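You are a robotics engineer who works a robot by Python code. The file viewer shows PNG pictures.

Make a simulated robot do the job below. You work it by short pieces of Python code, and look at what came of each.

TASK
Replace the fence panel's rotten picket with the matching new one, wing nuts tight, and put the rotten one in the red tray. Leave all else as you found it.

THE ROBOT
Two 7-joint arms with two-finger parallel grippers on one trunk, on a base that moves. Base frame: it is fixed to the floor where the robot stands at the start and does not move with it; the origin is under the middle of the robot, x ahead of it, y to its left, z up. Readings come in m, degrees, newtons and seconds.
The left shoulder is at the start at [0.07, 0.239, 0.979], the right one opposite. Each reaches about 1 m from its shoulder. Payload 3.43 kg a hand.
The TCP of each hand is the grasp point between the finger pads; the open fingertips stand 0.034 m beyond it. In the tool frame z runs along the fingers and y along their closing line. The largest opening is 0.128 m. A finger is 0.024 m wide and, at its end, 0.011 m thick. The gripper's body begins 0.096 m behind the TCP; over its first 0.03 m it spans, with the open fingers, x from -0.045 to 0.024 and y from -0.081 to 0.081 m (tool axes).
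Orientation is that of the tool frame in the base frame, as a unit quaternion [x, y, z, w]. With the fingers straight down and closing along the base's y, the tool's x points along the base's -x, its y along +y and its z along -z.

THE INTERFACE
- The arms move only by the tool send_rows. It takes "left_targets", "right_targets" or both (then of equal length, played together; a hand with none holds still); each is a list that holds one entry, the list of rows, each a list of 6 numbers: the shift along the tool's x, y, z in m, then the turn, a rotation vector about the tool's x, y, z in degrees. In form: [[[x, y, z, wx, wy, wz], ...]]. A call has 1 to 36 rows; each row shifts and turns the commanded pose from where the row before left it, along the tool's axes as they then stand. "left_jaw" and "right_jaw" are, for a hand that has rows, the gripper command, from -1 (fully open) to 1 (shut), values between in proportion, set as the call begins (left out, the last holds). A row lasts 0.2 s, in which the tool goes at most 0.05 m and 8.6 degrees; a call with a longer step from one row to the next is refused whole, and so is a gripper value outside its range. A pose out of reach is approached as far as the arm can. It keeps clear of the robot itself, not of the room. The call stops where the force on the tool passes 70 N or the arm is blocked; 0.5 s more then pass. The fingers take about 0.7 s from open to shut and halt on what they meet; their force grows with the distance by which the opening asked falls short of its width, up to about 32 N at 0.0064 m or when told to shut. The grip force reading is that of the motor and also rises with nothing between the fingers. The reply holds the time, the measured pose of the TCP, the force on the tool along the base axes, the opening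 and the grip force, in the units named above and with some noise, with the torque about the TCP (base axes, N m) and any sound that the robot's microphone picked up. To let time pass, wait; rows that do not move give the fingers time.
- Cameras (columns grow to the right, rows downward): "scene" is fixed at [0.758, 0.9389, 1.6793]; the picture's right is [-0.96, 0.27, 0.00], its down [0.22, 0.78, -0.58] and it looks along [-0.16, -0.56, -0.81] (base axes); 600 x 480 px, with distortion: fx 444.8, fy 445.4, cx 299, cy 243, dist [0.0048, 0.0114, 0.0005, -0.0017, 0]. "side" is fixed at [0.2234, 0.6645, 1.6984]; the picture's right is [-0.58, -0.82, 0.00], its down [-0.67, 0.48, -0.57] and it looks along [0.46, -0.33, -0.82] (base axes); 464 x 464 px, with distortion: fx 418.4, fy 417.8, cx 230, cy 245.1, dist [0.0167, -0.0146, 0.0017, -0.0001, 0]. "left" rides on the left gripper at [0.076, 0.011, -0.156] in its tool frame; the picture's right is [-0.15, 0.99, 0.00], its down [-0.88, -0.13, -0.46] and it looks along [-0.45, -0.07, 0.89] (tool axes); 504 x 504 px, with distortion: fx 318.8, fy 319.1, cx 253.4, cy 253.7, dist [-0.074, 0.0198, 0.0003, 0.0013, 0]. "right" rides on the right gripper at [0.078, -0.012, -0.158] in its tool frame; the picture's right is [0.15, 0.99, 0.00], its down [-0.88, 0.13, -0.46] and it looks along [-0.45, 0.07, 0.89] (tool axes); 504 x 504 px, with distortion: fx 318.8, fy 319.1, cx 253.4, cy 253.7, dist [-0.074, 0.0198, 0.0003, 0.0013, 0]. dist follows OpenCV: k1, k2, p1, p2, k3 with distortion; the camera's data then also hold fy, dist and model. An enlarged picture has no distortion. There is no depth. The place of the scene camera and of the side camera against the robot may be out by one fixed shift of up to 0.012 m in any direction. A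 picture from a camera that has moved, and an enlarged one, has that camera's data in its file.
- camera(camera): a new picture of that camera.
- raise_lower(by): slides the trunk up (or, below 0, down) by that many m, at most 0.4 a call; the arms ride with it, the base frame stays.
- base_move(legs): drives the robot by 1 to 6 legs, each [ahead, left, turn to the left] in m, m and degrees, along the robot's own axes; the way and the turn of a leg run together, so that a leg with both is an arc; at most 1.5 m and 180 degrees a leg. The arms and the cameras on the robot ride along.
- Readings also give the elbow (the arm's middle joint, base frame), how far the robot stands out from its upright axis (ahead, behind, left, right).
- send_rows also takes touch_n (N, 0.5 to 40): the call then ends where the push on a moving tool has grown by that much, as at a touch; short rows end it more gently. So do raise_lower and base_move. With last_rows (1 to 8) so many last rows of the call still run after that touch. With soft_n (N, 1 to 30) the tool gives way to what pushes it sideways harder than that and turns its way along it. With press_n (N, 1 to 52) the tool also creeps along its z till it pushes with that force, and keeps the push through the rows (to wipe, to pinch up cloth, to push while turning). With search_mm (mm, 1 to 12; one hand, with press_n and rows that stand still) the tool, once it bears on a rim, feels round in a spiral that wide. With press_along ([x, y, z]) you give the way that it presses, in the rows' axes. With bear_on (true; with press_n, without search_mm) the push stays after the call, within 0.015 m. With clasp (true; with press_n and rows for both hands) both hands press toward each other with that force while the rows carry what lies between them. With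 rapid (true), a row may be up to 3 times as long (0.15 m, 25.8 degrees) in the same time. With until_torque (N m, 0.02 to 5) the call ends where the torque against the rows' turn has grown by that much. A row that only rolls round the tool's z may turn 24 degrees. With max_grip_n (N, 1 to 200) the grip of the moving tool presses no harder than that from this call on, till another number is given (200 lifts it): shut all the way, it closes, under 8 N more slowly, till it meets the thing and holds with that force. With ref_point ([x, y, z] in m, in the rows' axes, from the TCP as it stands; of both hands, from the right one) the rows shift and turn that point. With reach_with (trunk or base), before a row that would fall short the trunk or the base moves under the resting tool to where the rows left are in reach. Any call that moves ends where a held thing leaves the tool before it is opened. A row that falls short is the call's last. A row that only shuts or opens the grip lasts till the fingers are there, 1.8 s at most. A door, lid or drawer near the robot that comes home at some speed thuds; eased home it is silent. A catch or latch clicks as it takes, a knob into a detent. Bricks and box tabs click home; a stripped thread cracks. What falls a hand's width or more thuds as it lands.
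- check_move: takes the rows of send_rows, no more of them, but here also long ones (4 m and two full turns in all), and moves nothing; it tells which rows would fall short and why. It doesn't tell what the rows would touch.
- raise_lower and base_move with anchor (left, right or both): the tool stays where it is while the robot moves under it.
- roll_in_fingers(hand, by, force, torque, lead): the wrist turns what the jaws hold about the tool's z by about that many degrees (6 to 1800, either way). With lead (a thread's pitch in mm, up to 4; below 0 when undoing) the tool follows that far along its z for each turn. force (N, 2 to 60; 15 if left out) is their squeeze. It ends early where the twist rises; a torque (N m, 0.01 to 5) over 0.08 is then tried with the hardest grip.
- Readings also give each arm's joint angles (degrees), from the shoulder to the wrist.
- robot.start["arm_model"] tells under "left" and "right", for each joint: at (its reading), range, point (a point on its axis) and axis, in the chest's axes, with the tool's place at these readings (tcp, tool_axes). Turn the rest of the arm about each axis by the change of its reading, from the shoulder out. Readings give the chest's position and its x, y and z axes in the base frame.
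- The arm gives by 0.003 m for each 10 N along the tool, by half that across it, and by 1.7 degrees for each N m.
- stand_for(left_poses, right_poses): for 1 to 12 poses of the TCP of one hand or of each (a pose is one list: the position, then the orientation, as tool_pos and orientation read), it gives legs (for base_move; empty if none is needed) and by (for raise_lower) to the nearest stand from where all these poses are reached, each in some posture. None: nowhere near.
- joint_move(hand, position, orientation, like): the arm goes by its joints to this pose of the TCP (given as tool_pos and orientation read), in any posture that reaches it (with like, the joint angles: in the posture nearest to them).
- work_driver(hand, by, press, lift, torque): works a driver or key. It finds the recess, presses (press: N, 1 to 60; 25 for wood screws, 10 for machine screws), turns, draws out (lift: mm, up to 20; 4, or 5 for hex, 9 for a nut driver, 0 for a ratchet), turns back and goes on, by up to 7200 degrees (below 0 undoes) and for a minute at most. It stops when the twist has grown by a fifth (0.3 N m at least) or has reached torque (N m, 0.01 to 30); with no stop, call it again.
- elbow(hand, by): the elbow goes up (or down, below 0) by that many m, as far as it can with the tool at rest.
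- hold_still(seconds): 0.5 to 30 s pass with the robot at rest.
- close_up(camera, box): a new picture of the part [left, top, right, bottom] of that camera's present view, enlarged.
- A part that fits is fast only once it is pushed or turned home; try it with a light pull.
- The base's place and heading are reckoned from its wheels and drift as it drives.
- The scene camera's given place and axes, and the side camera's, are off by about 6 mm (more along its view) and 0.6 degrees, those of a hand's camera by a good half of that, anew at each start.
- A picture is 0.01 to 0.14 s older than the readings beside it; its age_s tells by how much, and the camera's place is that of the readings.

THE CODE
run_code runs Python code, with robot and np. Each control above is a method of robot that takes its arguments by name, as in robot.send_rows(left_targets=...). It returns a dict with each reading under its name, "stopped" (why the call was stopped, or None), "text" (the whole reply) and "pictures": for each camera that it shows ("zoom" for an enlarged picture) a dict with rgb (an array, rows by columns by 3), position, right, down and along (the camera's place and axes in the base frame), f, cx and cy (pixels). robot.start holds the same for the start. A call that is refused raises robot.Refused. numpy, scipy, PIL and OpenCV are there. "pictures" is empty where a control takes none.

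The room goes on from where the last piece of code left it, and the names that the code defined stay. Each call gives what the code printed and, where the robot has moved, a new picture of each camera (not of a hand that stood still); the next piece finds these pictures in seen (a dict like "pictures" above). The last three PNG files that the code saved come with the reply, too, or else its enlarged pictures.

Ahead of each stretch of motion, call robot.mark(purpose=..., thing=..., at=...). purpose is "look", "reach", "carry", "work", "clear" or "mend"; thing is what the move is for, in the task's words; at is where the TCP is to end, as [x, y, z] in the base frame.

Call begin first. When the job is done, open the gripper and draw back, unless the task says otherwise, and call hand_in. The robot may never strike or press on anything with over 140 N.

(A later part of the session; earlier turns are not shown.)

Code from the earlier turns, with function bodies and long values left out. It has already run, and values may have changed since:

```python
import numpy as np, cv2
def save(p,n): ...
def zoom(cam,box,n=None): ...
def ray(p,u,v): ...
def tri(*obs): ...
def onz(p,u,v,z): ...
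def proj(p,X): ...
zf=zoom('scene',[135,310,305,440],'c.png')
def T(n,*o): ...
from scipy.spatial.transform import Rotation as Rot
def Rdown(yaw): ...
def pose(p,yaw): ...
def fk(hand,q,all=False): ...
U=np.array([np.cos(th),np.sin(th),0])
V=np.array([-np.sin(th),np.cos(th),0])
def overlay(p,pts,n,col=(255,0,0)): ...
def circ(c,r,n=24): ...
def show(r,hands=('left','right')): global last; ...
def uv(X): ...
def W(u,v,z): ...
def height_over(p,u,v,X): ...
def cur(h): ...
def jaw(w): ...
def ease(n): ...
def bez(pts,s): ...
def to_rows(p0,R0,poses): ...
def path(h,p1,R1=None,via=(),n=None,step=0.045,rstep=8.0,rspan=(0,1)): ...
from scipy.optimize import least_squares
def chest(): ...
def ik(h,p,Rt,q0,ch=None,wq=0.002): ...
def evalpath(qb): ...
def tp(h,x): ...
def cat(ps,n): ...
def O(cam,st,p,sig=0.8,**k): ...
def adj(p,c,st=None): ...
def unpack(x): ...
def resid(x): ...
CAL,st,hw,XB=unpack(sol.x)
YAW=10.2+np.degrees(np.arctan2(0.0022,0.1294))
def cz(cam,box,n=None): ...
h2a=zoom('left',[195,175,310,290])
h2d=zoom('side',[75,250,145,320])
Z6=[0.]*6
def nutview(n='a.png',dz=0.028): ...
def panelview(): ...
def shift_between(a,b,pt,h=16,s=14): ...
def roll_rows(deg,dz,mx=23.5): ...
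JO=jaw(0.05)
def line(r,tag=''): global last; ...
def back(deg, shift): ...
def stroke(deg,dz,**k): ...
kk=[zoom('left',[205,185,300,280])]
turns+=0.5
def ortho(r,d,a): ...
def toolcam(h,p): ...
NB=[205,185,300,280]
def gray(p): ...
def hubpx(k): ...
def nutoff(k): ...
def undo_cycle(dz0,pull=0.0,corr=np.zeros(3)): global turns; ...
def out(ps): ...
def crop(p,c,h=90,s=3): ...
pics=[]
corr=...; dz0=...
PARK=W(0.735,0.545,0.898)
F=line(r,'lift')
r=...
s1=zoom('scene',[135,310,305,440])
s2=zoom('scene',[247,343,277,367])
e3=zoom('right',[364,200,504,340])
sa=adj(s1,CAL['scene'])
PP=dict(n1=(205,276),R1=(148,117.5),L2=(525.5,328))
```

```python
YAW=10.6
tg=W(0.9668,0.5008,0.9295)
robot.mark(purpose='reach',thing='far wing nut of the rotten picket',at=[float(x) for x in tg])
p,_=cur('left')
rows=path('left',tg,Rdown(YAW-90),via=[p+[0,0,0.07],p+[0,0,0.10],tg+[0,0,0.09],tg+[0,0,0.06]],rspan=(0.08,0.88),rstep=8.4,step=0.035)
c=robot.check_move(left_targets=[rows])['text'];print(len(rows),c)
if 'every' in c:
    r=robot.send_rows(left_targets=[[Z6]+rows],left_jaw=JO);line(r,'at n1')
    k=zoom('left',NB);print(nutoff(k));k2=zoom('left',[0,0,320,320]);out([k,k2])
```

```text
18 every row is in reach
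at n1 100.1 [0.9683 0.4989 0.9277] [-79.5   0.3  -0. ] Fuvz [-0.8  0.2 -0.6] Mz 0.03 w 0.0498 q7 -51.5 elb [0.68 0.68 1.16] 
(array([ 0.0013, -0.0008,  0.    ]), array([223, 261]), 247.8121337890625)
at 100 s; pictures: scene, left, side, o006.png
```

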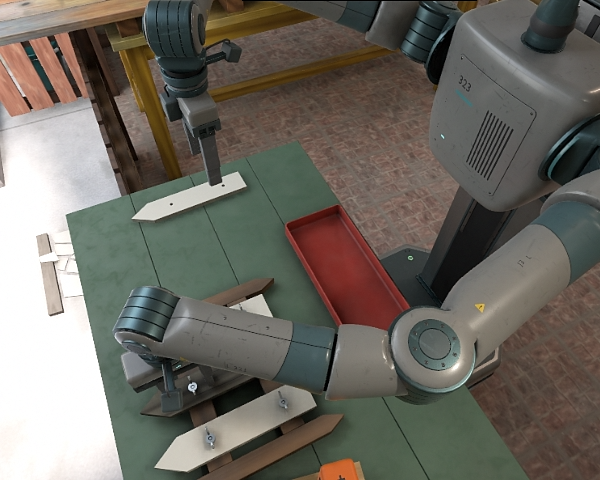

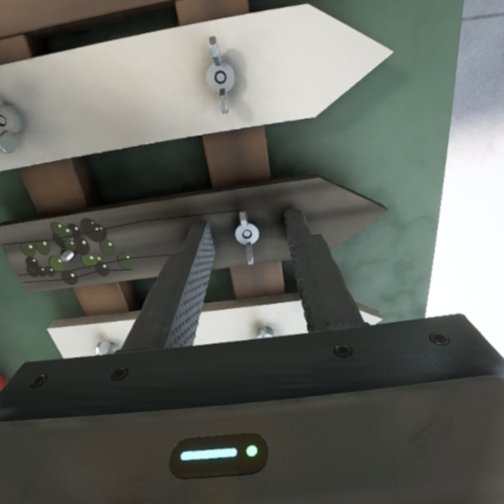

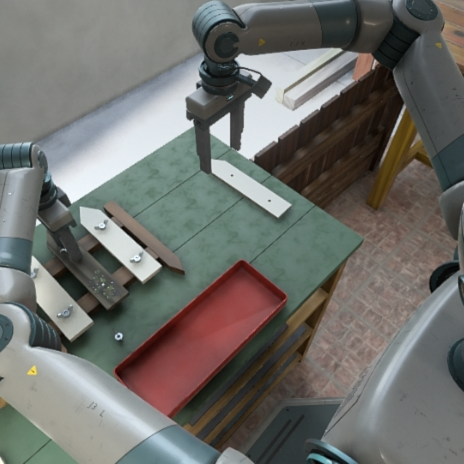

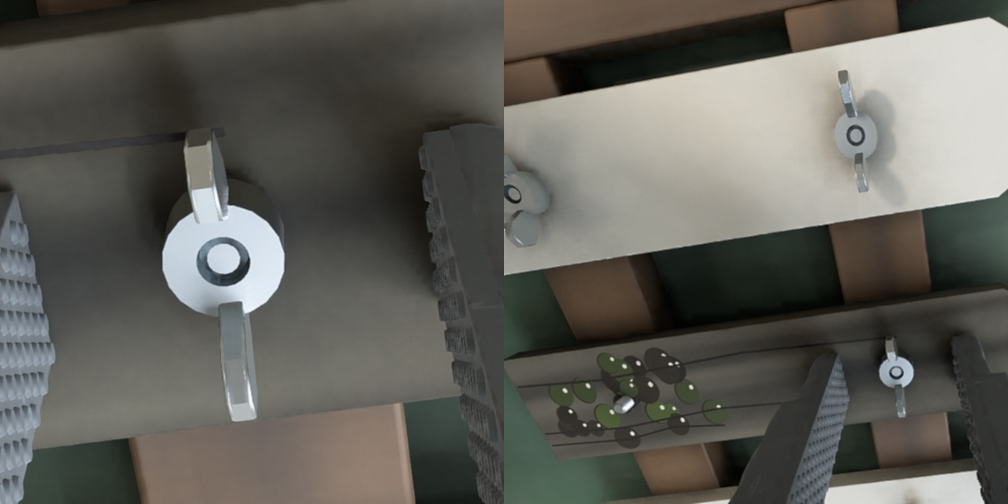

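```python
from scipy.ndimage import map_coordinates
def hubfit(k,px=None,r0=60.5):
    if px is None: px,_=hubpx(k)
    g=cv2.GaussianBlur(gray(k),(0,0),0.8);c=toolcam('left',k);pts=[]
    for a in np.radians(np.arange(0,360,3)):
        if abs(np.cos(a+np.radians(8)))<0.42: continue
        rs=np.arange(r0-6,r0+6,0.25);xs=px[0]+rs*np.cos(a);ys=px[1]+0.92*rs*np.sin(a)
        d=-np.gradient(map_coordinates(g,[ys,xs],order=3));i=d.argmax()
        if d[i]<1.5 or i<6 or i>len(rs)-7: continue
        w_=np.clip(d[i-6:i+7]-0.3*d[i],0,None);rr=(w_@rs[i-6:i+7])/w_.sum()
        pts.append(onz(c,px[0]+rr*np.cos(a),px[1]+0.92*rr*np.sin(a),0.028)[:2])
    pts=np.array(pts)*1e3
    s=least_squares(lambda x:np.linalg.norm(pts-x[:2],axis=1)-x[2],np.r_[pts.mean(0),7.5],loss='soft_l1',f_scale=0.05)
    return s.x,len(pts)
for p_ in [kk[0]]+pics+[k]: print(hubfit(p_))
print(hubfit(h2a,(244.5,264),50))
c=toolcam('left',k2)
for z in (0.027,0.029,0.031): print(z,np.linalg.norm(onz(c,352,135,z)-onz(c,392.5,372.5,z)),np.linalg.norm(onz(c,352,135,z)-onz(c,9,193.5,z)))
```

```text
(array([ 1.1024, -1.0438,  7.5028]), 88)
(array([ 2.1735, -0.2184,  7.4341]), 85)
(array([2.1102, 0.1793, 7.4334]), 85)
(array([2.1079, 0.5834, 7.4307]), 85)
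(array([3.578 , 0.2896, 7.4086]), 84)
(array([ 3.6152, -0.1095,  7.3956]), 84)
(array([ 2.9246, -0.8723,  7.4929]), 88)
(array([1.9008, 1.3651, 7.4964]), 88)
0.027 0.09135138598417546 0.1281550831015677
0.029 0.09232127209054812 0.12951571746110305
0.031 0.09329115819692081 0.13087635182063842
at 100 s; pictures: none, as the robot has not moved
```

```python
REF=onz(toolcam('left',k),231,270,0.028)
def nut3d(k):
    px,sc_=hubpx(k);x,n=hubfit(k,px);c=toolcam('left',k)['position']
    X=c+(np.r_[x[:2]*1e-3,0.028]-c)*7.5/x[2]
    return X-REF,(sc_>100 and n>40)
def panelshift():
    s=zoom('scene',[135,310,305,440]);return shift_between(s1,s,(522,336)),shift_between(s1,s,(265,440),h=14,s=10)
def undo(pull=0.0,mx=23.5,**kw):
    global turns
    k=zoom('left',NB);off,ok=nut3d(k);pics.append(k);print('   nut',np.round(off*1e3,1),ok)
    if not ok or np.abs(off).max()>0.004: return None
    if np.linalg.norm(off[:2])>0.0011:
        robot.send_rows(left_targets=[[[float(x) for x in off]+[0,0,0]]],left_jaw=jaw(0.024));off=off*0
    rows=roll_rows(-180,-0.0002,mx)
    if pull: rows[-1][2]-=pull+0.0003
    r=robot.send_rows(left_targets=[[Z6]+rows],left_jaw=1.0,**kw);turns+=0.5
    F=line(r,'undo %.1f'%turns)
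    if r['stopped']: return None
    return F,0.6*Rdown(YAW-90).apply(off)+[0,0,-pull if pull else 0.0003]
robot.mark(purpose='work',thing='far wing nut of the rotten picket',at=[float(x) for x in cur('left')[0]+[0,0,0.007]])
turns=0;pics=[]
o=undo(mx=12,until_torque=1.0)
for i in range(3):
    if o is None: break
    r=back(180,o[1]);line(r,' back');print('   panel',panelshift())
    if r['stopped']: break
    o=undo()
out([pics[1],pics[-1]])
```

```text
nut [ 1.2 -0.8  0.2] True
undo 0.5 105.0 [0.9678 0.5017 0.9289] [100.6  -0.   -0.2] Fuvz [ 2.2 -0.8  2.5] Mz -0.03 w 0.0131 q7 128.4 elb [0.68 0.68 1.14] 
 back 107.8 [0.9666 0.5004 0.9287] [-79.7   0.5   0.1] Fuvz [ 0.1 -0.   0.7] Mz 0.0 w 0.0498 q7 -51.3 elb [0.68 0.68 1.15] 
   panel (array([ 1.21, -0.54,  0.85]), array([ 1.44, -0.5 ,  0.88]))
   nut [-0.1  1.  -0.5] True
undo 1.0 110.8 [0.9672 0.501  0.9287] [100.9   0.6  -0.1] Fuvz [-2.6  0.2  1.7] Mz -0.06 w 0.0129 q7 128.3 elb [0.68 0.68 1.14] 
 back 113.6 [0.9679 0.5001 0.9276] [-79.4   0.2  -0. ] Fuvz [-0.2  0.  -0.1] Mz -0.02 w 0.05 q7 -51.3 elb [0.68 0.68 1.16] 
   panel (array([ 2.62, -1.22,  0.86]), array([ 2.89, -1.11,  0.92]))
   nut [ 0.2 -1.1 -0.7] True
undo 1.5 117.1 [0.967  0.5003 0.9298] [100.6   0.3  -0. ] Fuvz [ 1.8 -1.5  0.5] Mz -0.07 w 0.0129 q7 128.4 elb [0.68 0.68 1.14] 
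 back 119.9 [0.9666 0.5008 0.9296] [-79.8   0.4   0.3] Fuvz [-0.7  0.4 -0.4] Mz -0.02 w 0.0502 q7 -51.2 elb [0.68 0.69 1.16] 
   panel (array([ 2.49, -1.08,  0.86]), array([ 2.79, -0.95,  0.91]))
   nut [-0.7  0.1 -0.2] True
undo 2.0 123.1 [0.9668 0.5021 0.9307] [100.7   0.1  -0.2] Fuvz [-0.   2.2  3. ] Mz 0.0 w 0.0129 q7 128.4 elb [0.68 0.68 1.14]
at 123 s; pictures: scene, left, side, o007.png
```

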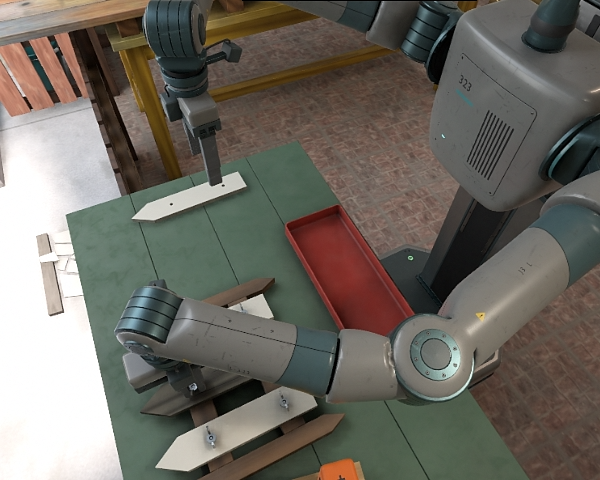

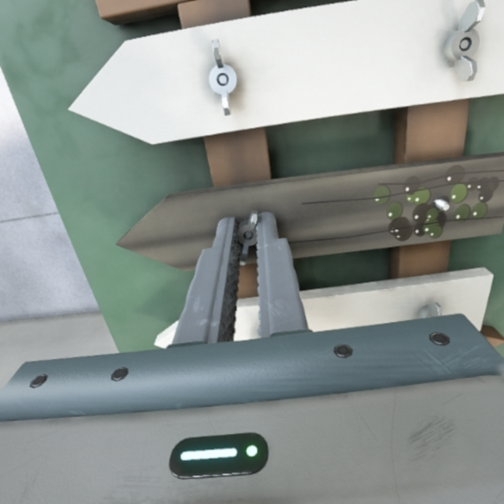

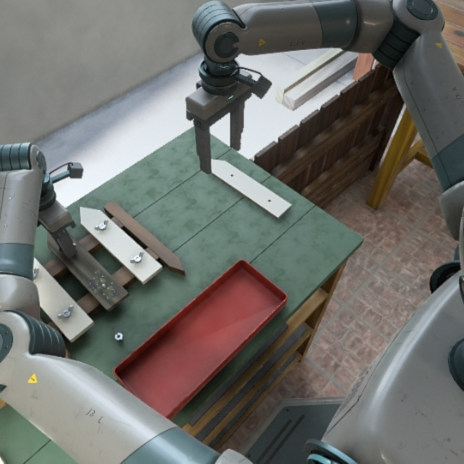

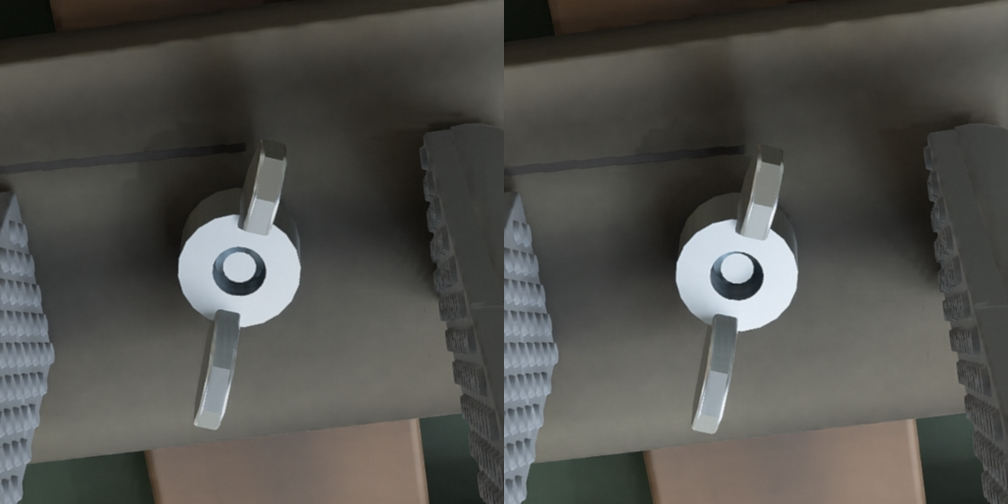

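```python
c=toolcam('left',pics[-1]);a=onz(c,262,183,0.018);b=onz(c,211,385,0.018);wa=np.degrees(np.arctan2(*(a-b)[1::-1]));print('wing angle',wa)
PYAW=10.6;YAW=PYAW-wa;extra=wa
for i in range(9):
    r=back(180+extra,o[1]);extra=0;line(r,' back');print('   panel',panelshift())
    if r['stopped']: break
    pull=0.0012 if turns>=4.0 else 0
    o=undo(pull)
    if o is None or (pull and o[0][2]>-1.4): break
out([crop(p,hubpx(p)[0]-[0,20],100,2) for p in pics[-2:]+[zoom('left',NB)]])
```

```text
wing angle 21.689174458505
 back 126.1 [0.9659 0.5007 0.9299] [-101.     0.4    0.1] Fuvz [-0.4  0.3 -0.3] Mz -0.01 w 0.05 q7 -72.8 elb [0.68 0.69 1.16] 
   panel (array([ 3.  , -1.2 ,  0.91]), array([ 3.29, -1.18,  0.93]))
   nut [-1.3 -0.4  0. ] True
undo 2.5 129.6 [0.9652 0.5031 0.9296] [79.   0.2  0.1] Fuvz [1.1 2.6 3.7] Mz -0.04 w 0.014 q7 107.1 elb [0.68 0.68 1.14] 
 back 132.9 [0.9657 0.4995 0.93  ] [-101.4    0.5    0.2] Fuvz [-0.2  0.   0.7] Mz 0.03 w 0.0497 q7 -72.8 elb [0.68 0.68 1.15] 
   panel (array([ 5.22, -2.8 ,  0.89]), array([ 6.09, -2.01,  0.94]))
   nut [ 0.5 -0.5 -0.2] True
undo 3.0 135.9 [0.9654 0.5009 0.9307] [79.   0.3  0.2] Fuvz [2.5 2.2 2.1] Mz 0.02 w 0.014 q7 107.2 elb [0.68 0.68 1.14] 
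 back 139.7 [0.9653 0.4996 0.9295] [-101.3    0.3    0.2] Fuvz [-0.7 -0.8 -0.5] Mz 0.04 w 0.0499 q7 -72.7 elb [0.68 0.68 1.16] 
   panel (array([ 4.72, -2.85,  0.9 ]), array([ 5.33, -2.45,  0.89]))
   nut [ 0.5 -0.8 -1.5] True
undo 3.5 142.5 [0.9651 0.5014 0.9308] [79.1  0.2  0. ] Fuvz [1.2 2.8 0. ] Mz -0.05 w 0.0139 q7 107.2 elb [0.67 0.68 1.14] 
 back 145.2 [0.9651 0.4999 0.9294] [-101.2    0.3    0.2] Fuvz [ 0.4  0.1 -0.3] Mz -0.01 w 0.0499 q7 -72.5 elb [0.68 0.68 1.15] 
   panel (array([ 4.27, -2.91,  0.9 ]), array([ 4.94, -2.62,  0.91]))
   nut [-0.4  0.3 -0.9] True
undo 4.0 148.2 [0.965  0.5003 0.9299] [79.1  0.4  0.1] Fuvz [0.2 3.9 1.4] Mz -0.07 w 0.0137 q7 107.2 elb [0.68 0.68 1.14] 
 back 151.1 [0.9652 0.5002 0.9313] [-101.3    0.6    0.1] Fuvz [-0.7 -1.   1. ] Mz 0.01 w 0.0498 q7 -73.0 elb [0.68 0.69 1.15] 
   panel (array([ 5.88, -3.22,  0.92]), array([ 6.7 , -2.75,  0.9 ]))
   nut [-1.2  0.  -0.5] True
undo 4.5 154.5 [0.9643 0.5007 0.9331] [78.9  0.1  0.1] Fuvz [-0.4  2.  -1.5] Mz -0.04 w 0.0137 q7 107.4 elb [0.68 0.68 1.14] 
 back 157.3 [0.9654 0.4979 0.9326] [-101.4    0.2    0.1] Fuvz [ 0.1 -0.6  0.3] Mz 0.02 w 0.0497 q7 -72.4 elb [0.68 0.69 1.16] 
   panel (array([ 6.12, -5.61,  0.88]), array([ 6.91, -6.23,  0.94]))
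   nut [-0.6 -1.2  0. ] True
undo 5.0 160.8 [0.9633 0.4998 0.933 ] [78.7  0.3  0. ] Fuvz [ 3.3  1.2 -2.3] Mz -0.02 w 0.0135 q7 107.3 elb [0.68 0.68 1.14] 
 back 163.6 [0.9636 0.4991 0.9338] [-101.2    0.2    0.1] Fuvz [0.2 0.1 0.5] Mz 0.01 w 0.0498 q7 -71.8 elb [0.68 0.69 1.16] 
   panel (array([ 7.22, -6.04,  0.91]), array([ 8.1 , -6.83,  0.93]))
   nut [-0.1  0.1  0.9] True
undo 5.5 166.5 [0.9641 0.4996 0.9341] [79.   0.3  0. ] Fuvz [ 0.6  1.8 -0.4] Mz -0.02 w 0.0138 q7 107.5 elb [0.68 0.68 1.14]
at 167 s; pictures: scene, left, side, o008.png
```

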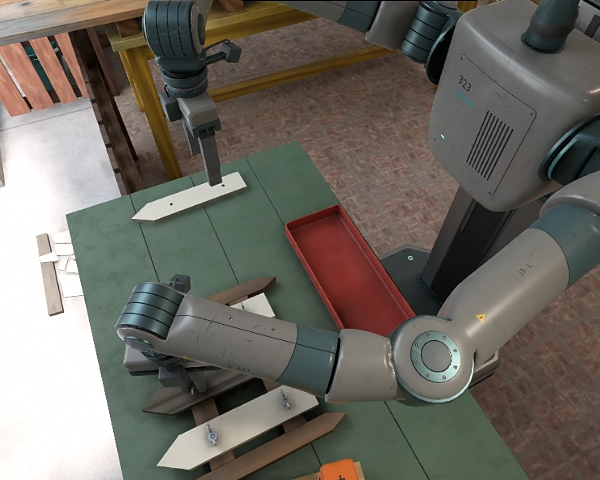

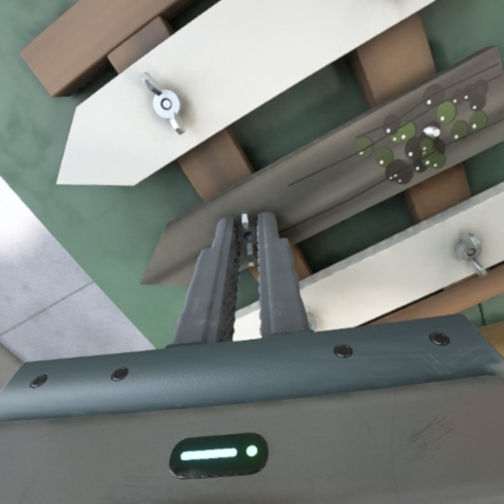

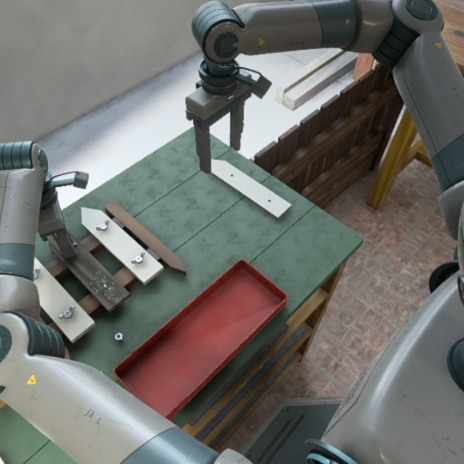

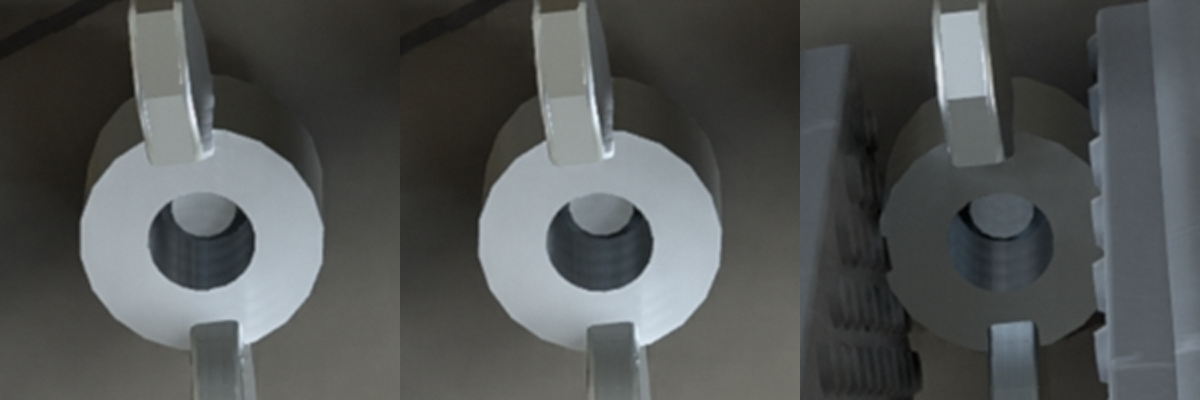

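```python
N1free=cur('left');N1grip=zoom('left',NB)
LW=W(0.72,0.70,1.12)
robot.mark(purpose='carry',thing='far wing nut',at=[float(x) for x in LW])
r=robot.send_rows(left_targets=[[[0,0,-0.003,0,0,0]]*2],touch_n=2.5);F=line(r,'lift')
k=zoom('left',NB)
if r['stopped'] is None and F[2]>-1.8:
    p,_=cur('left')
    rows=path('left',LW,Rdown(90),via=[p+[0,0,0.08],W(0.78,0.52,1.10)])
    c=robot.check_move(left_targets=[rows])['text'];print(len(rows),c)
    if 'every' in c: r=robot.send_rows(left_targets=[rows]);line(r,'aside')
s3=zoom('scene',[135,310,305,440]);e4=zoom('right',[364,200,504,340])
out([k,e4]);out([s3])
```

```text
lift 167.4 [0.9629 0.4999 0.941 ] [78.7  0.4 -0. ] Fuvz [0.6 0.2 0.1] Mz 0.0 w 0.0138 q7 107.5 elb [0.68 0.69 1.14] 
12 every row is in reach
aside 170.4 [0.7209 0.6978 1.1185] [90.2 -0.2  0. ] Fuvz [-0.3 -0.6 -1. ] Mz 0.03 w 0.0138 q7 133.8 elb [0.5  0.94 1.26]
at 170 s; pictures: scene, left, side, o009.png, o010.png
```

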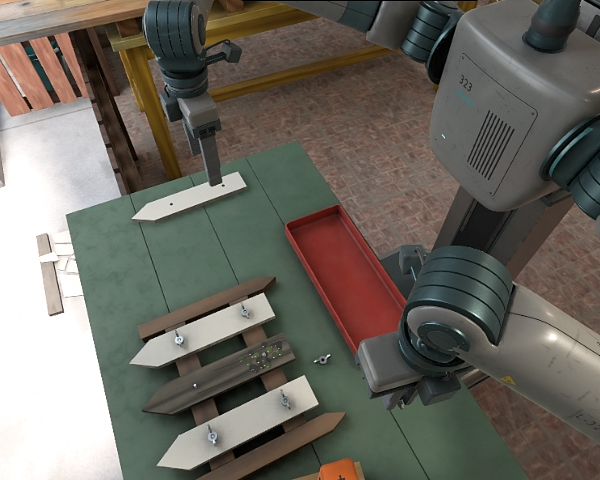

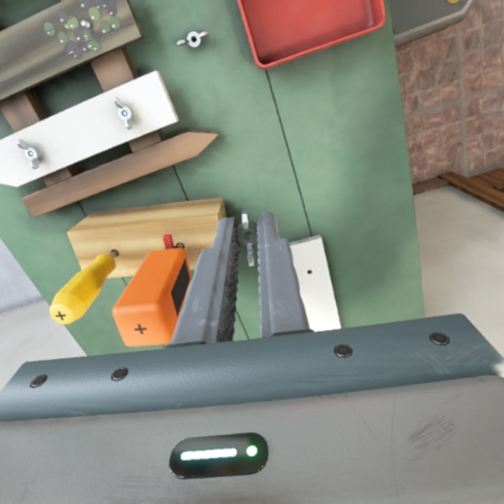

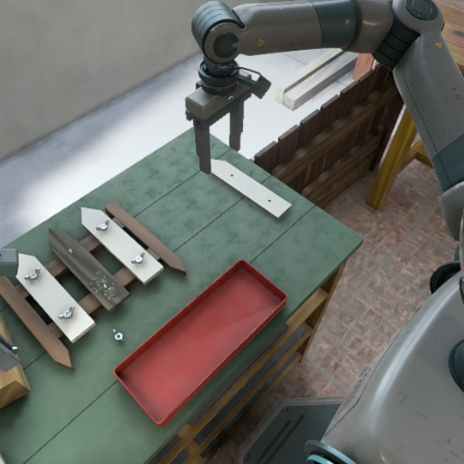

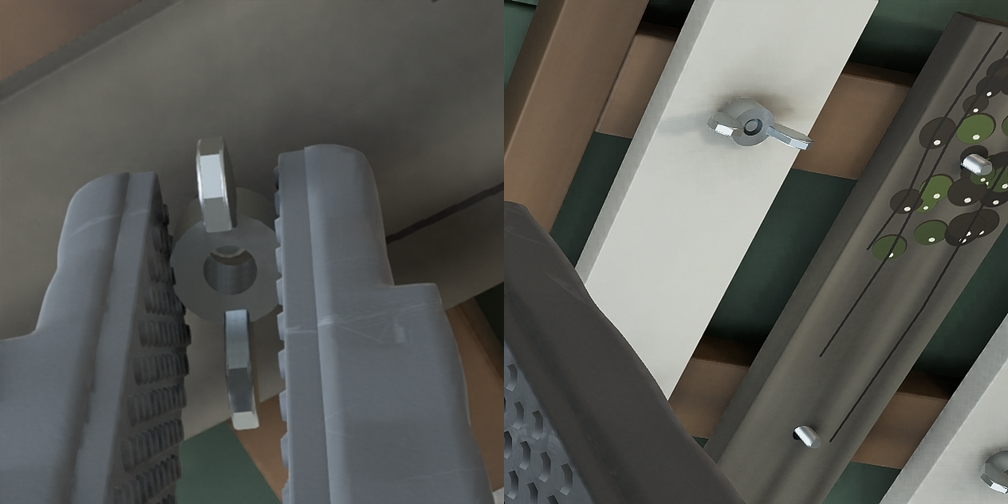

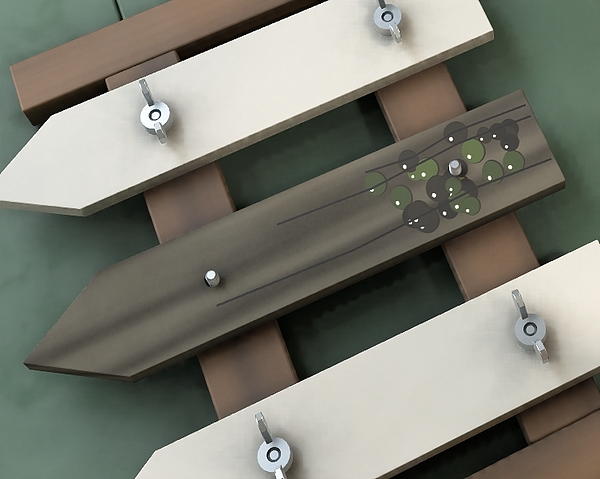

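```python
sa=adj(s3,CAL['scene'])
d0=(XB['n1']-onz(sa,205,276,XB['n1'][2])+XB['n2']-onz(sa,448.5,163,XB['n2'][2]))/2
S1=onz(sa,211,275,0.9005)+d0;S2=onz(sa,454,164,0.9005)+d0
PYAW=np.degrees(np.arctan2(*(S1-S2)[1::-1]));print(uv(S1),uv(S2),PYAW,d0)
mid=(S1+S2)/2
tg=np.r_[mid[:2],0.916]
robot.mark(purpose='reach',thing='rotten picket',at=[float(x) for x in tg])
rows=path('right',tg,Rdown(PYAW),via=[tg+[0,0,0.17]-0.05*V,tg+[0,0,0.13],tg+[0,0,0.08],tg+[0,0,0.05]],step=0.035)
c=robot.check_move(right_targets=[rows])['text'];print(len(rows),c)
p,Rm=cur('right')
for x in rows:
    p=p+Rm.apply(x[:3]);Rm=Rm*Rot.from_rotvec(x[3:],degrees=True)
    if p[2]<1.02: print(uv(p-tg))
if 'every' in c:
    r=robot.send_rows(right_targets=[rows],right_jaw=jaw(0.078));show(r,['right'])
RB=[135,110,375,350]
out([zoom('right',RB),zoom('scene',[150,310,300,430])])
```

```text
[0.9624 0.5    0.9005] [0.8332 0.4986 0.9005] 10.802407477492228 [-0.      0.0001  0.    ]
17 every row is in reach
[-0.0026 -0.016   0.1031]
[-0.0005 -0.0045  0.0768]
[-0.0001 -0.0008  0.0513]
[-0.     -0.0001  0.0294]
[-0.    -0.     0.012]
[0. 0. 0.]
t 174.5 stopped None
  right [0.7961 0.652  0.9163] uv 0.899 0.5007 ypr [11.14 -0.11  0.01] F [0.4, 0.2, 0.4] M [0.01, 0.01, 0.0] w 0.0768 g 0.1 q [91.3, -10.0, -98.5, 46.6, -83.3, 84.2, -122.9]
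at 175 s; pictures: scene, right, side, o011.png
```

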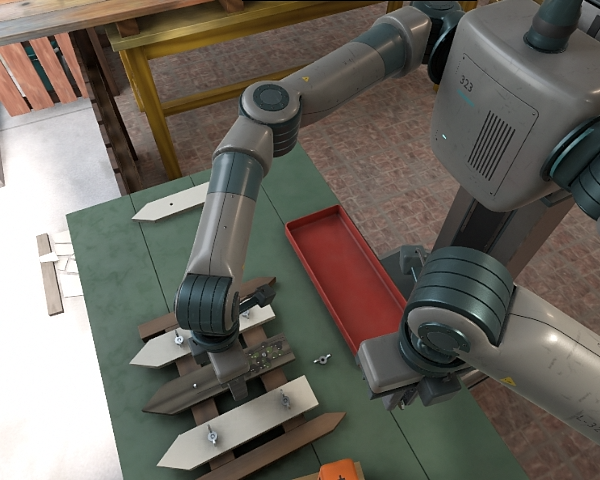

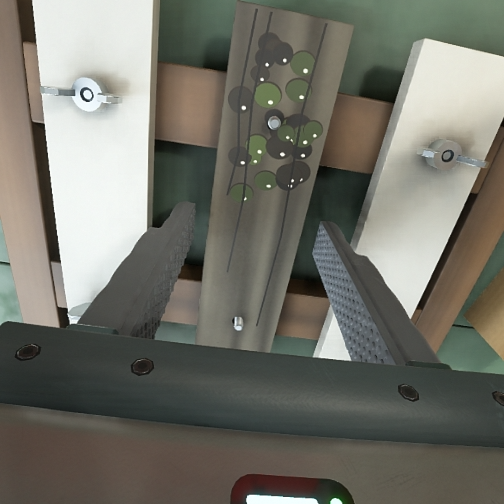

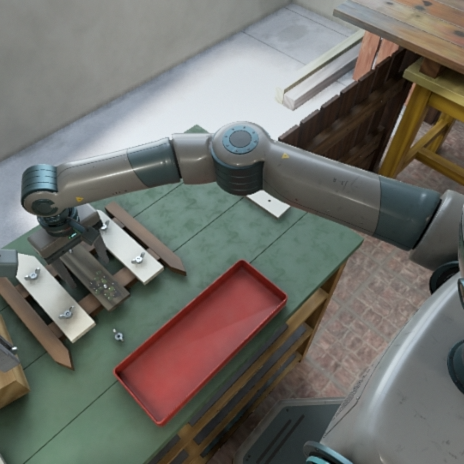

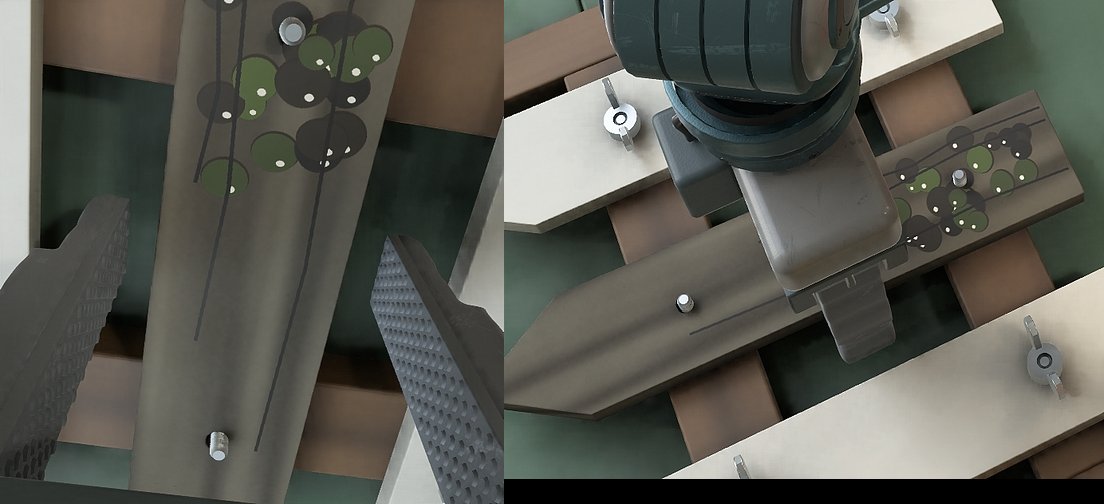

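```python
B2=[234,83,314,163];B1=[198,280,278,360];BF=[165,160,345,340]
q2=zoom('right',B2);q1=zoom('right',B1);qf=zoom('right',BF);out([q2,q1]);out([qf])
c=toolcam('right',qf)
for sx in (1,-1):
    for sy in (-1,1): print(sx,sy,proj(c,[sx*0.012,sy*0.0384,0.034]))
```

```text
1 -1 [ 93.3267 120.3281]
1 1 [436.6755 168.9892]
-1 -1 [ 85.9341 219.9993]
-1 1 [411.8412 263.5033]
at 175 s; pictures: o012.png, o013.png
```

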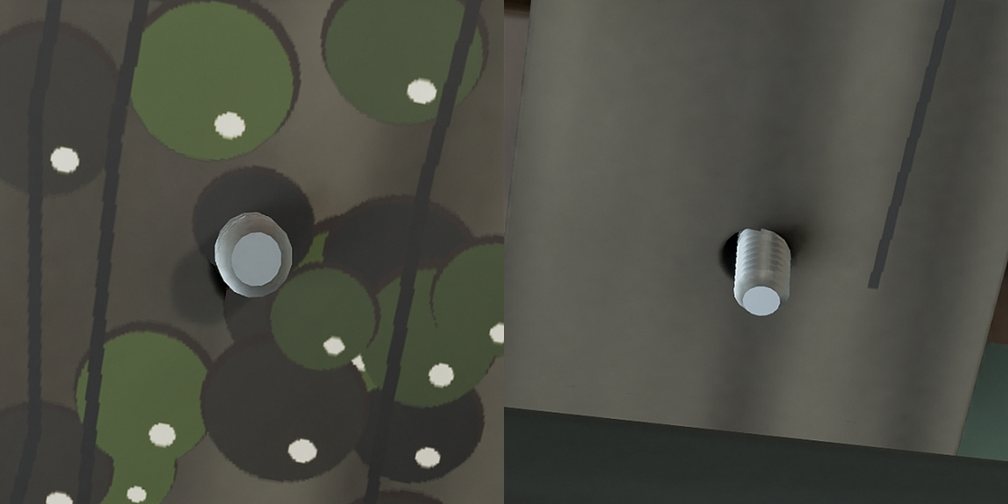

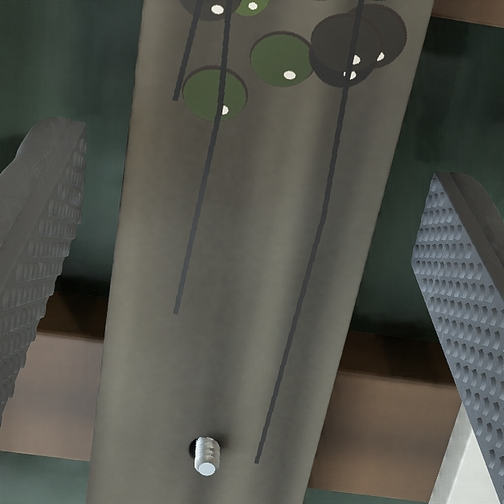

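```python
def pairfit(ca,pa,cb,pb,L=0.1294):
    a=onz(ca,*pa,0.02);b=onz(cb,*pb,0.02);o=ca['position'];s=L/np.linalg.norm(a-b)
    return o+(a-o)*s,o+(b-o)*s
a,b=pairfit(toolcam('right',q2),(256,259),toolcam('right',q1),(257,300.5));print('studs',a*1e3,b*1e3)
zt=a[2]+0.009
for x in [(133,100),(97,420),(405,110),(322,430)]: print('edge',onz(c,*x,zt)*1e3)
for x in [(85,121),(435,171),(412,267),(76,222)]: print('tip',onz(c,*x,0.034)*1e3)
OLDSTUDS=(a,b);OLDPOSE=cur('right')
```

```text
studs [64.2035 -1.6912 16.1572] [-65.1908  -2.8988  16.1572]
edge [ 20.5362 -29.5459  25.1572]
edge [-61.4306 -30.9754  25.1572]
edge [26.6914 26.1988 25.1572]
edge [-56.416   24.5088  25.1572]
tip [ 11.5819 -40.1811  34.    ]
tip [11.4773 38.1452 34.    ]
tip [-12.9006  38.6526  34.    ]
tip [-12.8383 -40.6249  34.    ]
at 175 s; pictures: none, as the robot has not moved
```

```python
r=robot.send_rows(right_targets=[[[0,-0.0011,0.0005,0,0,0.7],Z6,Z6]],right_jaw=1.0,max_grip_n=22);show(r,['right'])
q2b=zoom('right',B2);q1b=zoom('right',B1);OLDPOSE=cur('right')
tr1=zoom('scene',[260,190,460,380]);tr2=zoom('side',[105,250,295,440])
out([q2b,q1b]);out([tr1,tr2])
if r['right_grasp_force']>10 and 0.05<r['right_grip_width']<0.06:
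    robot.mark(purpose='carry',thing='rotten picket',at=[float(x) for x in W(0.607,0.415,0.9)])
    r=robot.send_rows(right_targets=[[[0,0,-0.005,0,0,0]]*5],touch_n=4.5);show(r,['right'])
```

```text
t 175.9 stopped None
  right [0.7955 0.6497 0.9158] uv 0.898 0.4986 ypr [ 9.98 -0.12 -0.1 ] F [0.7, -0.8, 0.6] M [0.01, 0.1, 0.04] w 0.0555 g 20.3 q [91.3, -9.9, -98.5, 46.6, -83.3, 84.3, -122.0]
t 177.4 stopped None
  right [0.7946 0.6479 0.9419] uv 0.8968 0.4969 ypr [ 9.98 -0.12 -0.1 ] F [0.7, -0.2, -0.4] M [-0.01, 0.01, 0.03] w 0.0555 g 19.8 q [93.3, -9.3, -97.6, 47.8, -82.3, 86.0, -121.4]
at 177 s; pictures: scene, right, side, o014.png, o015.png
```

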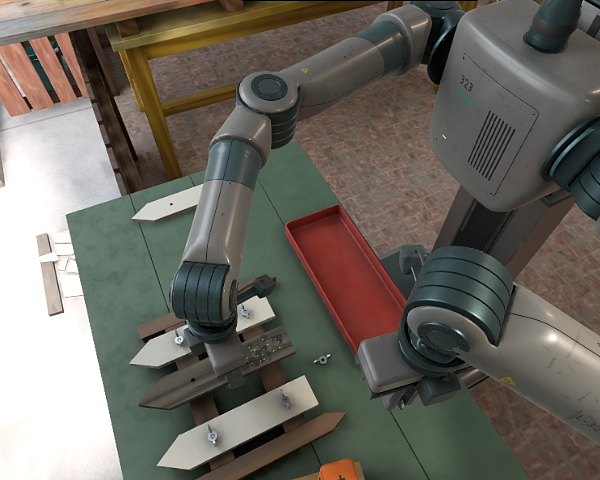

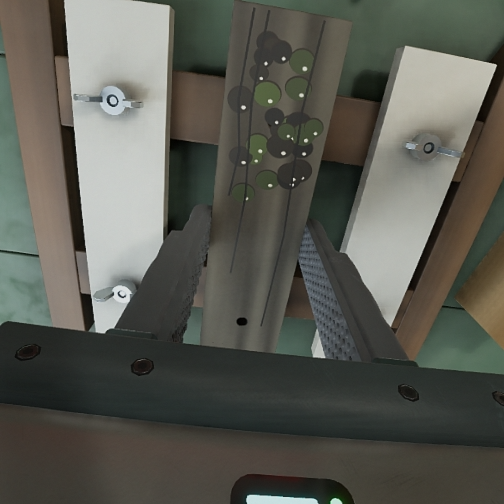

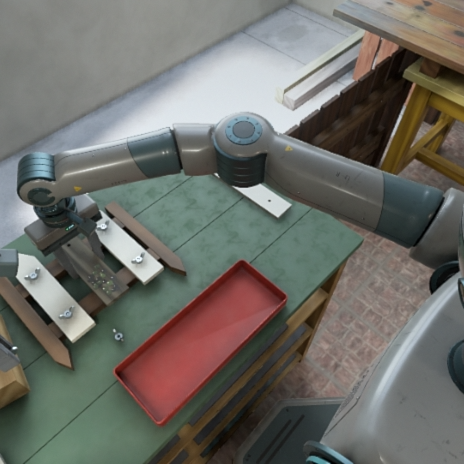

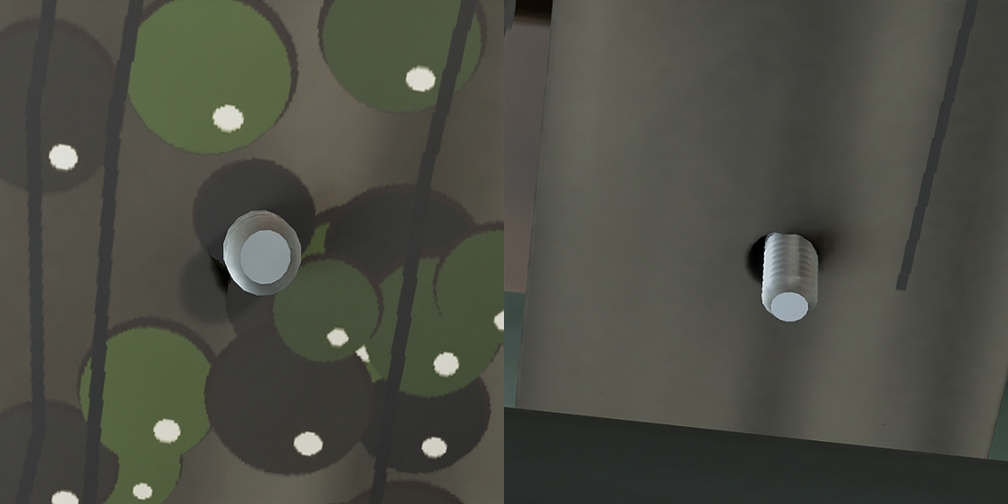

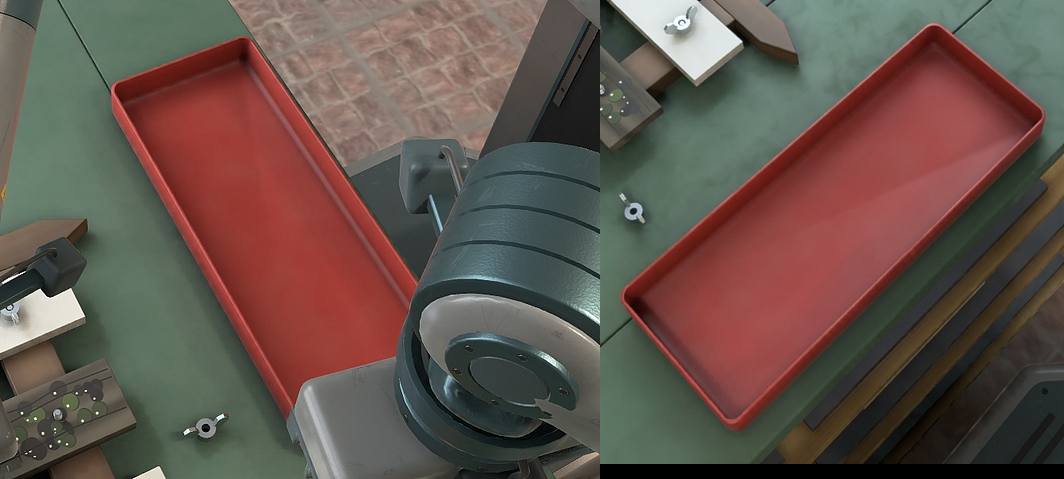

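```python
BR2=[73,60,153,140];BL2=[390,108,470,188];BR1=[82,253,162,333]
ref_old=dict(h1=zoom('right',B1),h2=zoom('right',B2),R2=zoom('right',BR2),L2=zoom('right',BL2),R1=zoom('right',BR1),pose=cur('right'))
ta=adj(tr1,CAL['scene']);tb=adj(tr2,CAL['side'])
A_,e=tri((ta,112,86),(tb,333,23));B_,e2=tri((ta,251,37),(tb,446,113));print(uv(A_),e,uv(B_),e2)
zr=(A_[2]+B_[2])/2
C_=onz(tb,20,296,zr);D_=onz(tb,133,426,zr);print(uv(C_),uv(D_))
TC=(A_+B_+C_+D_)/4;d=(C_+D_-A_-B_);d[2]=0;d/=np.linalg.norm(d);TY=np.degrees(np.arctan2(d[1],d[0]));print(uv(TC),TY)
tg=np.r_[(TC-0.0215*d)[:2],0.914]
p,Rm=cur('right')
rows=path('right',tg,Rdown(TY),via=[p+[0,0,0.07],p+[0,0,0.06]-0.08*U,tg+[0,0,0.11],tg+[0,0,0.08],tg+[0,0,0.05]],rspan=(0.1,0.85),rstep=8.4,step=0.04)
c=robot.check_move(right_targets=[rows])['text'];print(len(rows),c)
for x in rows:
    p=p+Rm.apply(x[:3]);Rm=Rm*Rot.from_rotvec(x[3:],degrees=True)
    print(uv(p),uv(p+Rm.apply([-0.158,0,0.037])),uv(p+Rm.apply([0.115,0,0.037])))
```

```text
[0.6742 0.244  0.8947] [0.0003352369444044524, 0.00033523694440424295] [0.5396 0.2462 0.898 ] [0.002010815440569884, 0.002010815440569868]
[0.6735 0.5964 0.8963] [0.539  0.5963 0.8963]
[0.6066 0.4207 0.8963] 100.3027863868838
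19 every row is in reach
[0.8961 0.4969 0.9512] [1.0542 0.4962 0.9145] [0.7812 0.4973 0.914 ]
[0.8921 0.4966 0.9636] [1.0502 0.4959 0.9269] [0.7772 0.4969 0.9264]
[0.8817 0.4949 0.9762] [1.0397 0.4943 0.9395] [0.7667 0.4953 0.939 ]
[0.8652 0.4915 0.9858] [1.0226 0.5067 0.9491] [0.7509 0.4803 0.9486]
[0.8451 0.4864 0.9926] [0.9996 0.5198 0.9559] [0.7328 0.462  0.9555]
[0.8226 0.48   0.9975] [0.9715 0.5328 0.9607] [0.7143 0.4415 0.9603]
[0.7985 0.4725 1.0008] [0.9389 0.545  0.964 ] [0.6963 0.4197 0.9637]
[0.7733 0.4642 1.003 ] [0.9021 0.5558 0.9661] [0.6796 0.3975 0.9659]
[0.7476 0.4553 1.0041] [0.8617 0.5645 0.9672] [0.6645 0.3757 0.9671]
[0.7217 0.4458 1.0041] [0.8187 0.5706 0.9671] [0.6512 0.355  0.9671]
[0.6962 0.4362 1.0028] [0.7741 0.5736 0.9658] [0.6396 0.3361 0.9658]
[0.6716 0.4265 0.9999] [0.7293 0.5736 0.963 ] [0.6297 0.3194 0.9629]
[0.6485 0.4171 0.9948] [0.6858 0.5707 0.9578] [0.6214 0.3054 0.9578]
[0.6281 0.4086 0.9859] [0.6455 0.5656 0.9489] [0.6154 0.2943 0.9489]
[0.6136 0.4023 0.9712] [0.6133 0.5603 0.9342] [0.6138 0.2873 0.9342]
[0.6079 0.3998 0.9529] [0.6076 0.5578 0.9159] [0.6081 0.2848 0.9159]
[0.6067 0.3993 0.9365] [0.6065 0.5573 0.8995] [0.6069 0.2843 0.8995]
[0.6066 0.3992 0.9233] [0.6063 0.5572 0.8863] [0.6068 0.2842 0.8863]
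[0.6066 0.3992 0.914 ] [0.6063 0.5572 0.877 ] [0.6068 0.2842 0.877 ]
at 177 s; pictures: scene, side, 218_zoom.png, 219_zoom.png, 220_zoom.png
```

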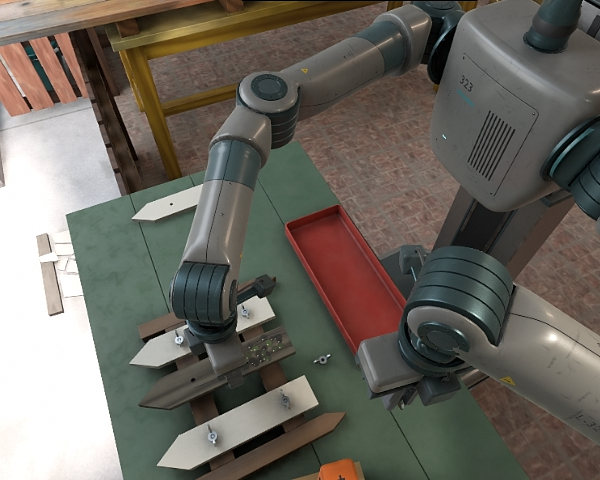

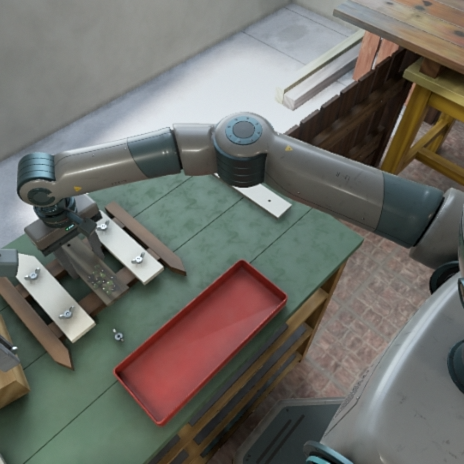

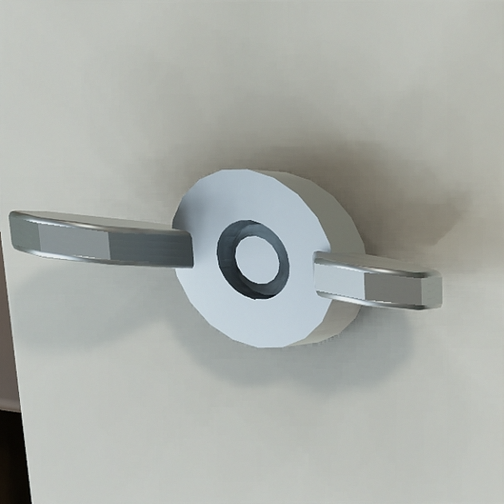

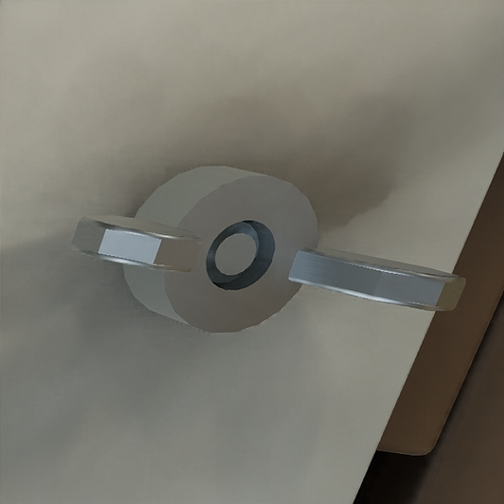

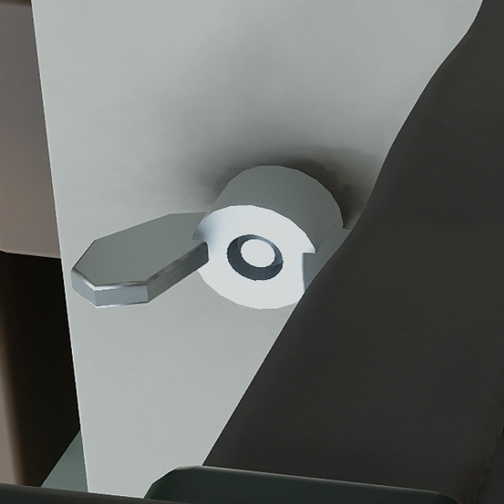

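```python
robot.mark(purpose='carry',thing='rotten picket',at=[float(x) for x in tg-[0,0,0.016]])
r=robot.send_rows(right_targets=[rows]);show(r,['right'])
if r['stopped'] is None:
    r=robot.send_rows(right_targets=[[[0,0,0.003,0,0,0]]*9],touch_n=3);show(r,['right'])
out([zoom('scene',[135,310,305,440]),zoom('scene',[110,130,270,260])])
```

```text
t 181.5 stopped None
  right [0.5262 0.5011 0.9142] uv 0.6066 0.4 ypr [100.55   0.09   0.07] F [-0.1, -0.8, -1.0] M [-0.01, 0.03, -0.02] w 0.0555 g 19.9 q [92.2, 10.7, -97.1, 121.9, -91.9, 83.1, -157.4]
t 183.5 stopped stopped in row 7 (right hand): the force on the tool changed by as much as was asked; the commanded pose now lies on the row's line, as far along as the tool got
  right [0.5276 0.4998 0.8983] uv 0.6078 0.3985 ypr [100.55   0.09   0.07] F [-0.8, -0.5, -0.4] M [-0.05, 0.03, -0.03] w 0.0555 g 20.0 q [91.0, 10.6, -99.0, 121.6, -94.0, 81.9, -157.4]
at 183 s; pictures: scene, right, side, o016.png
```

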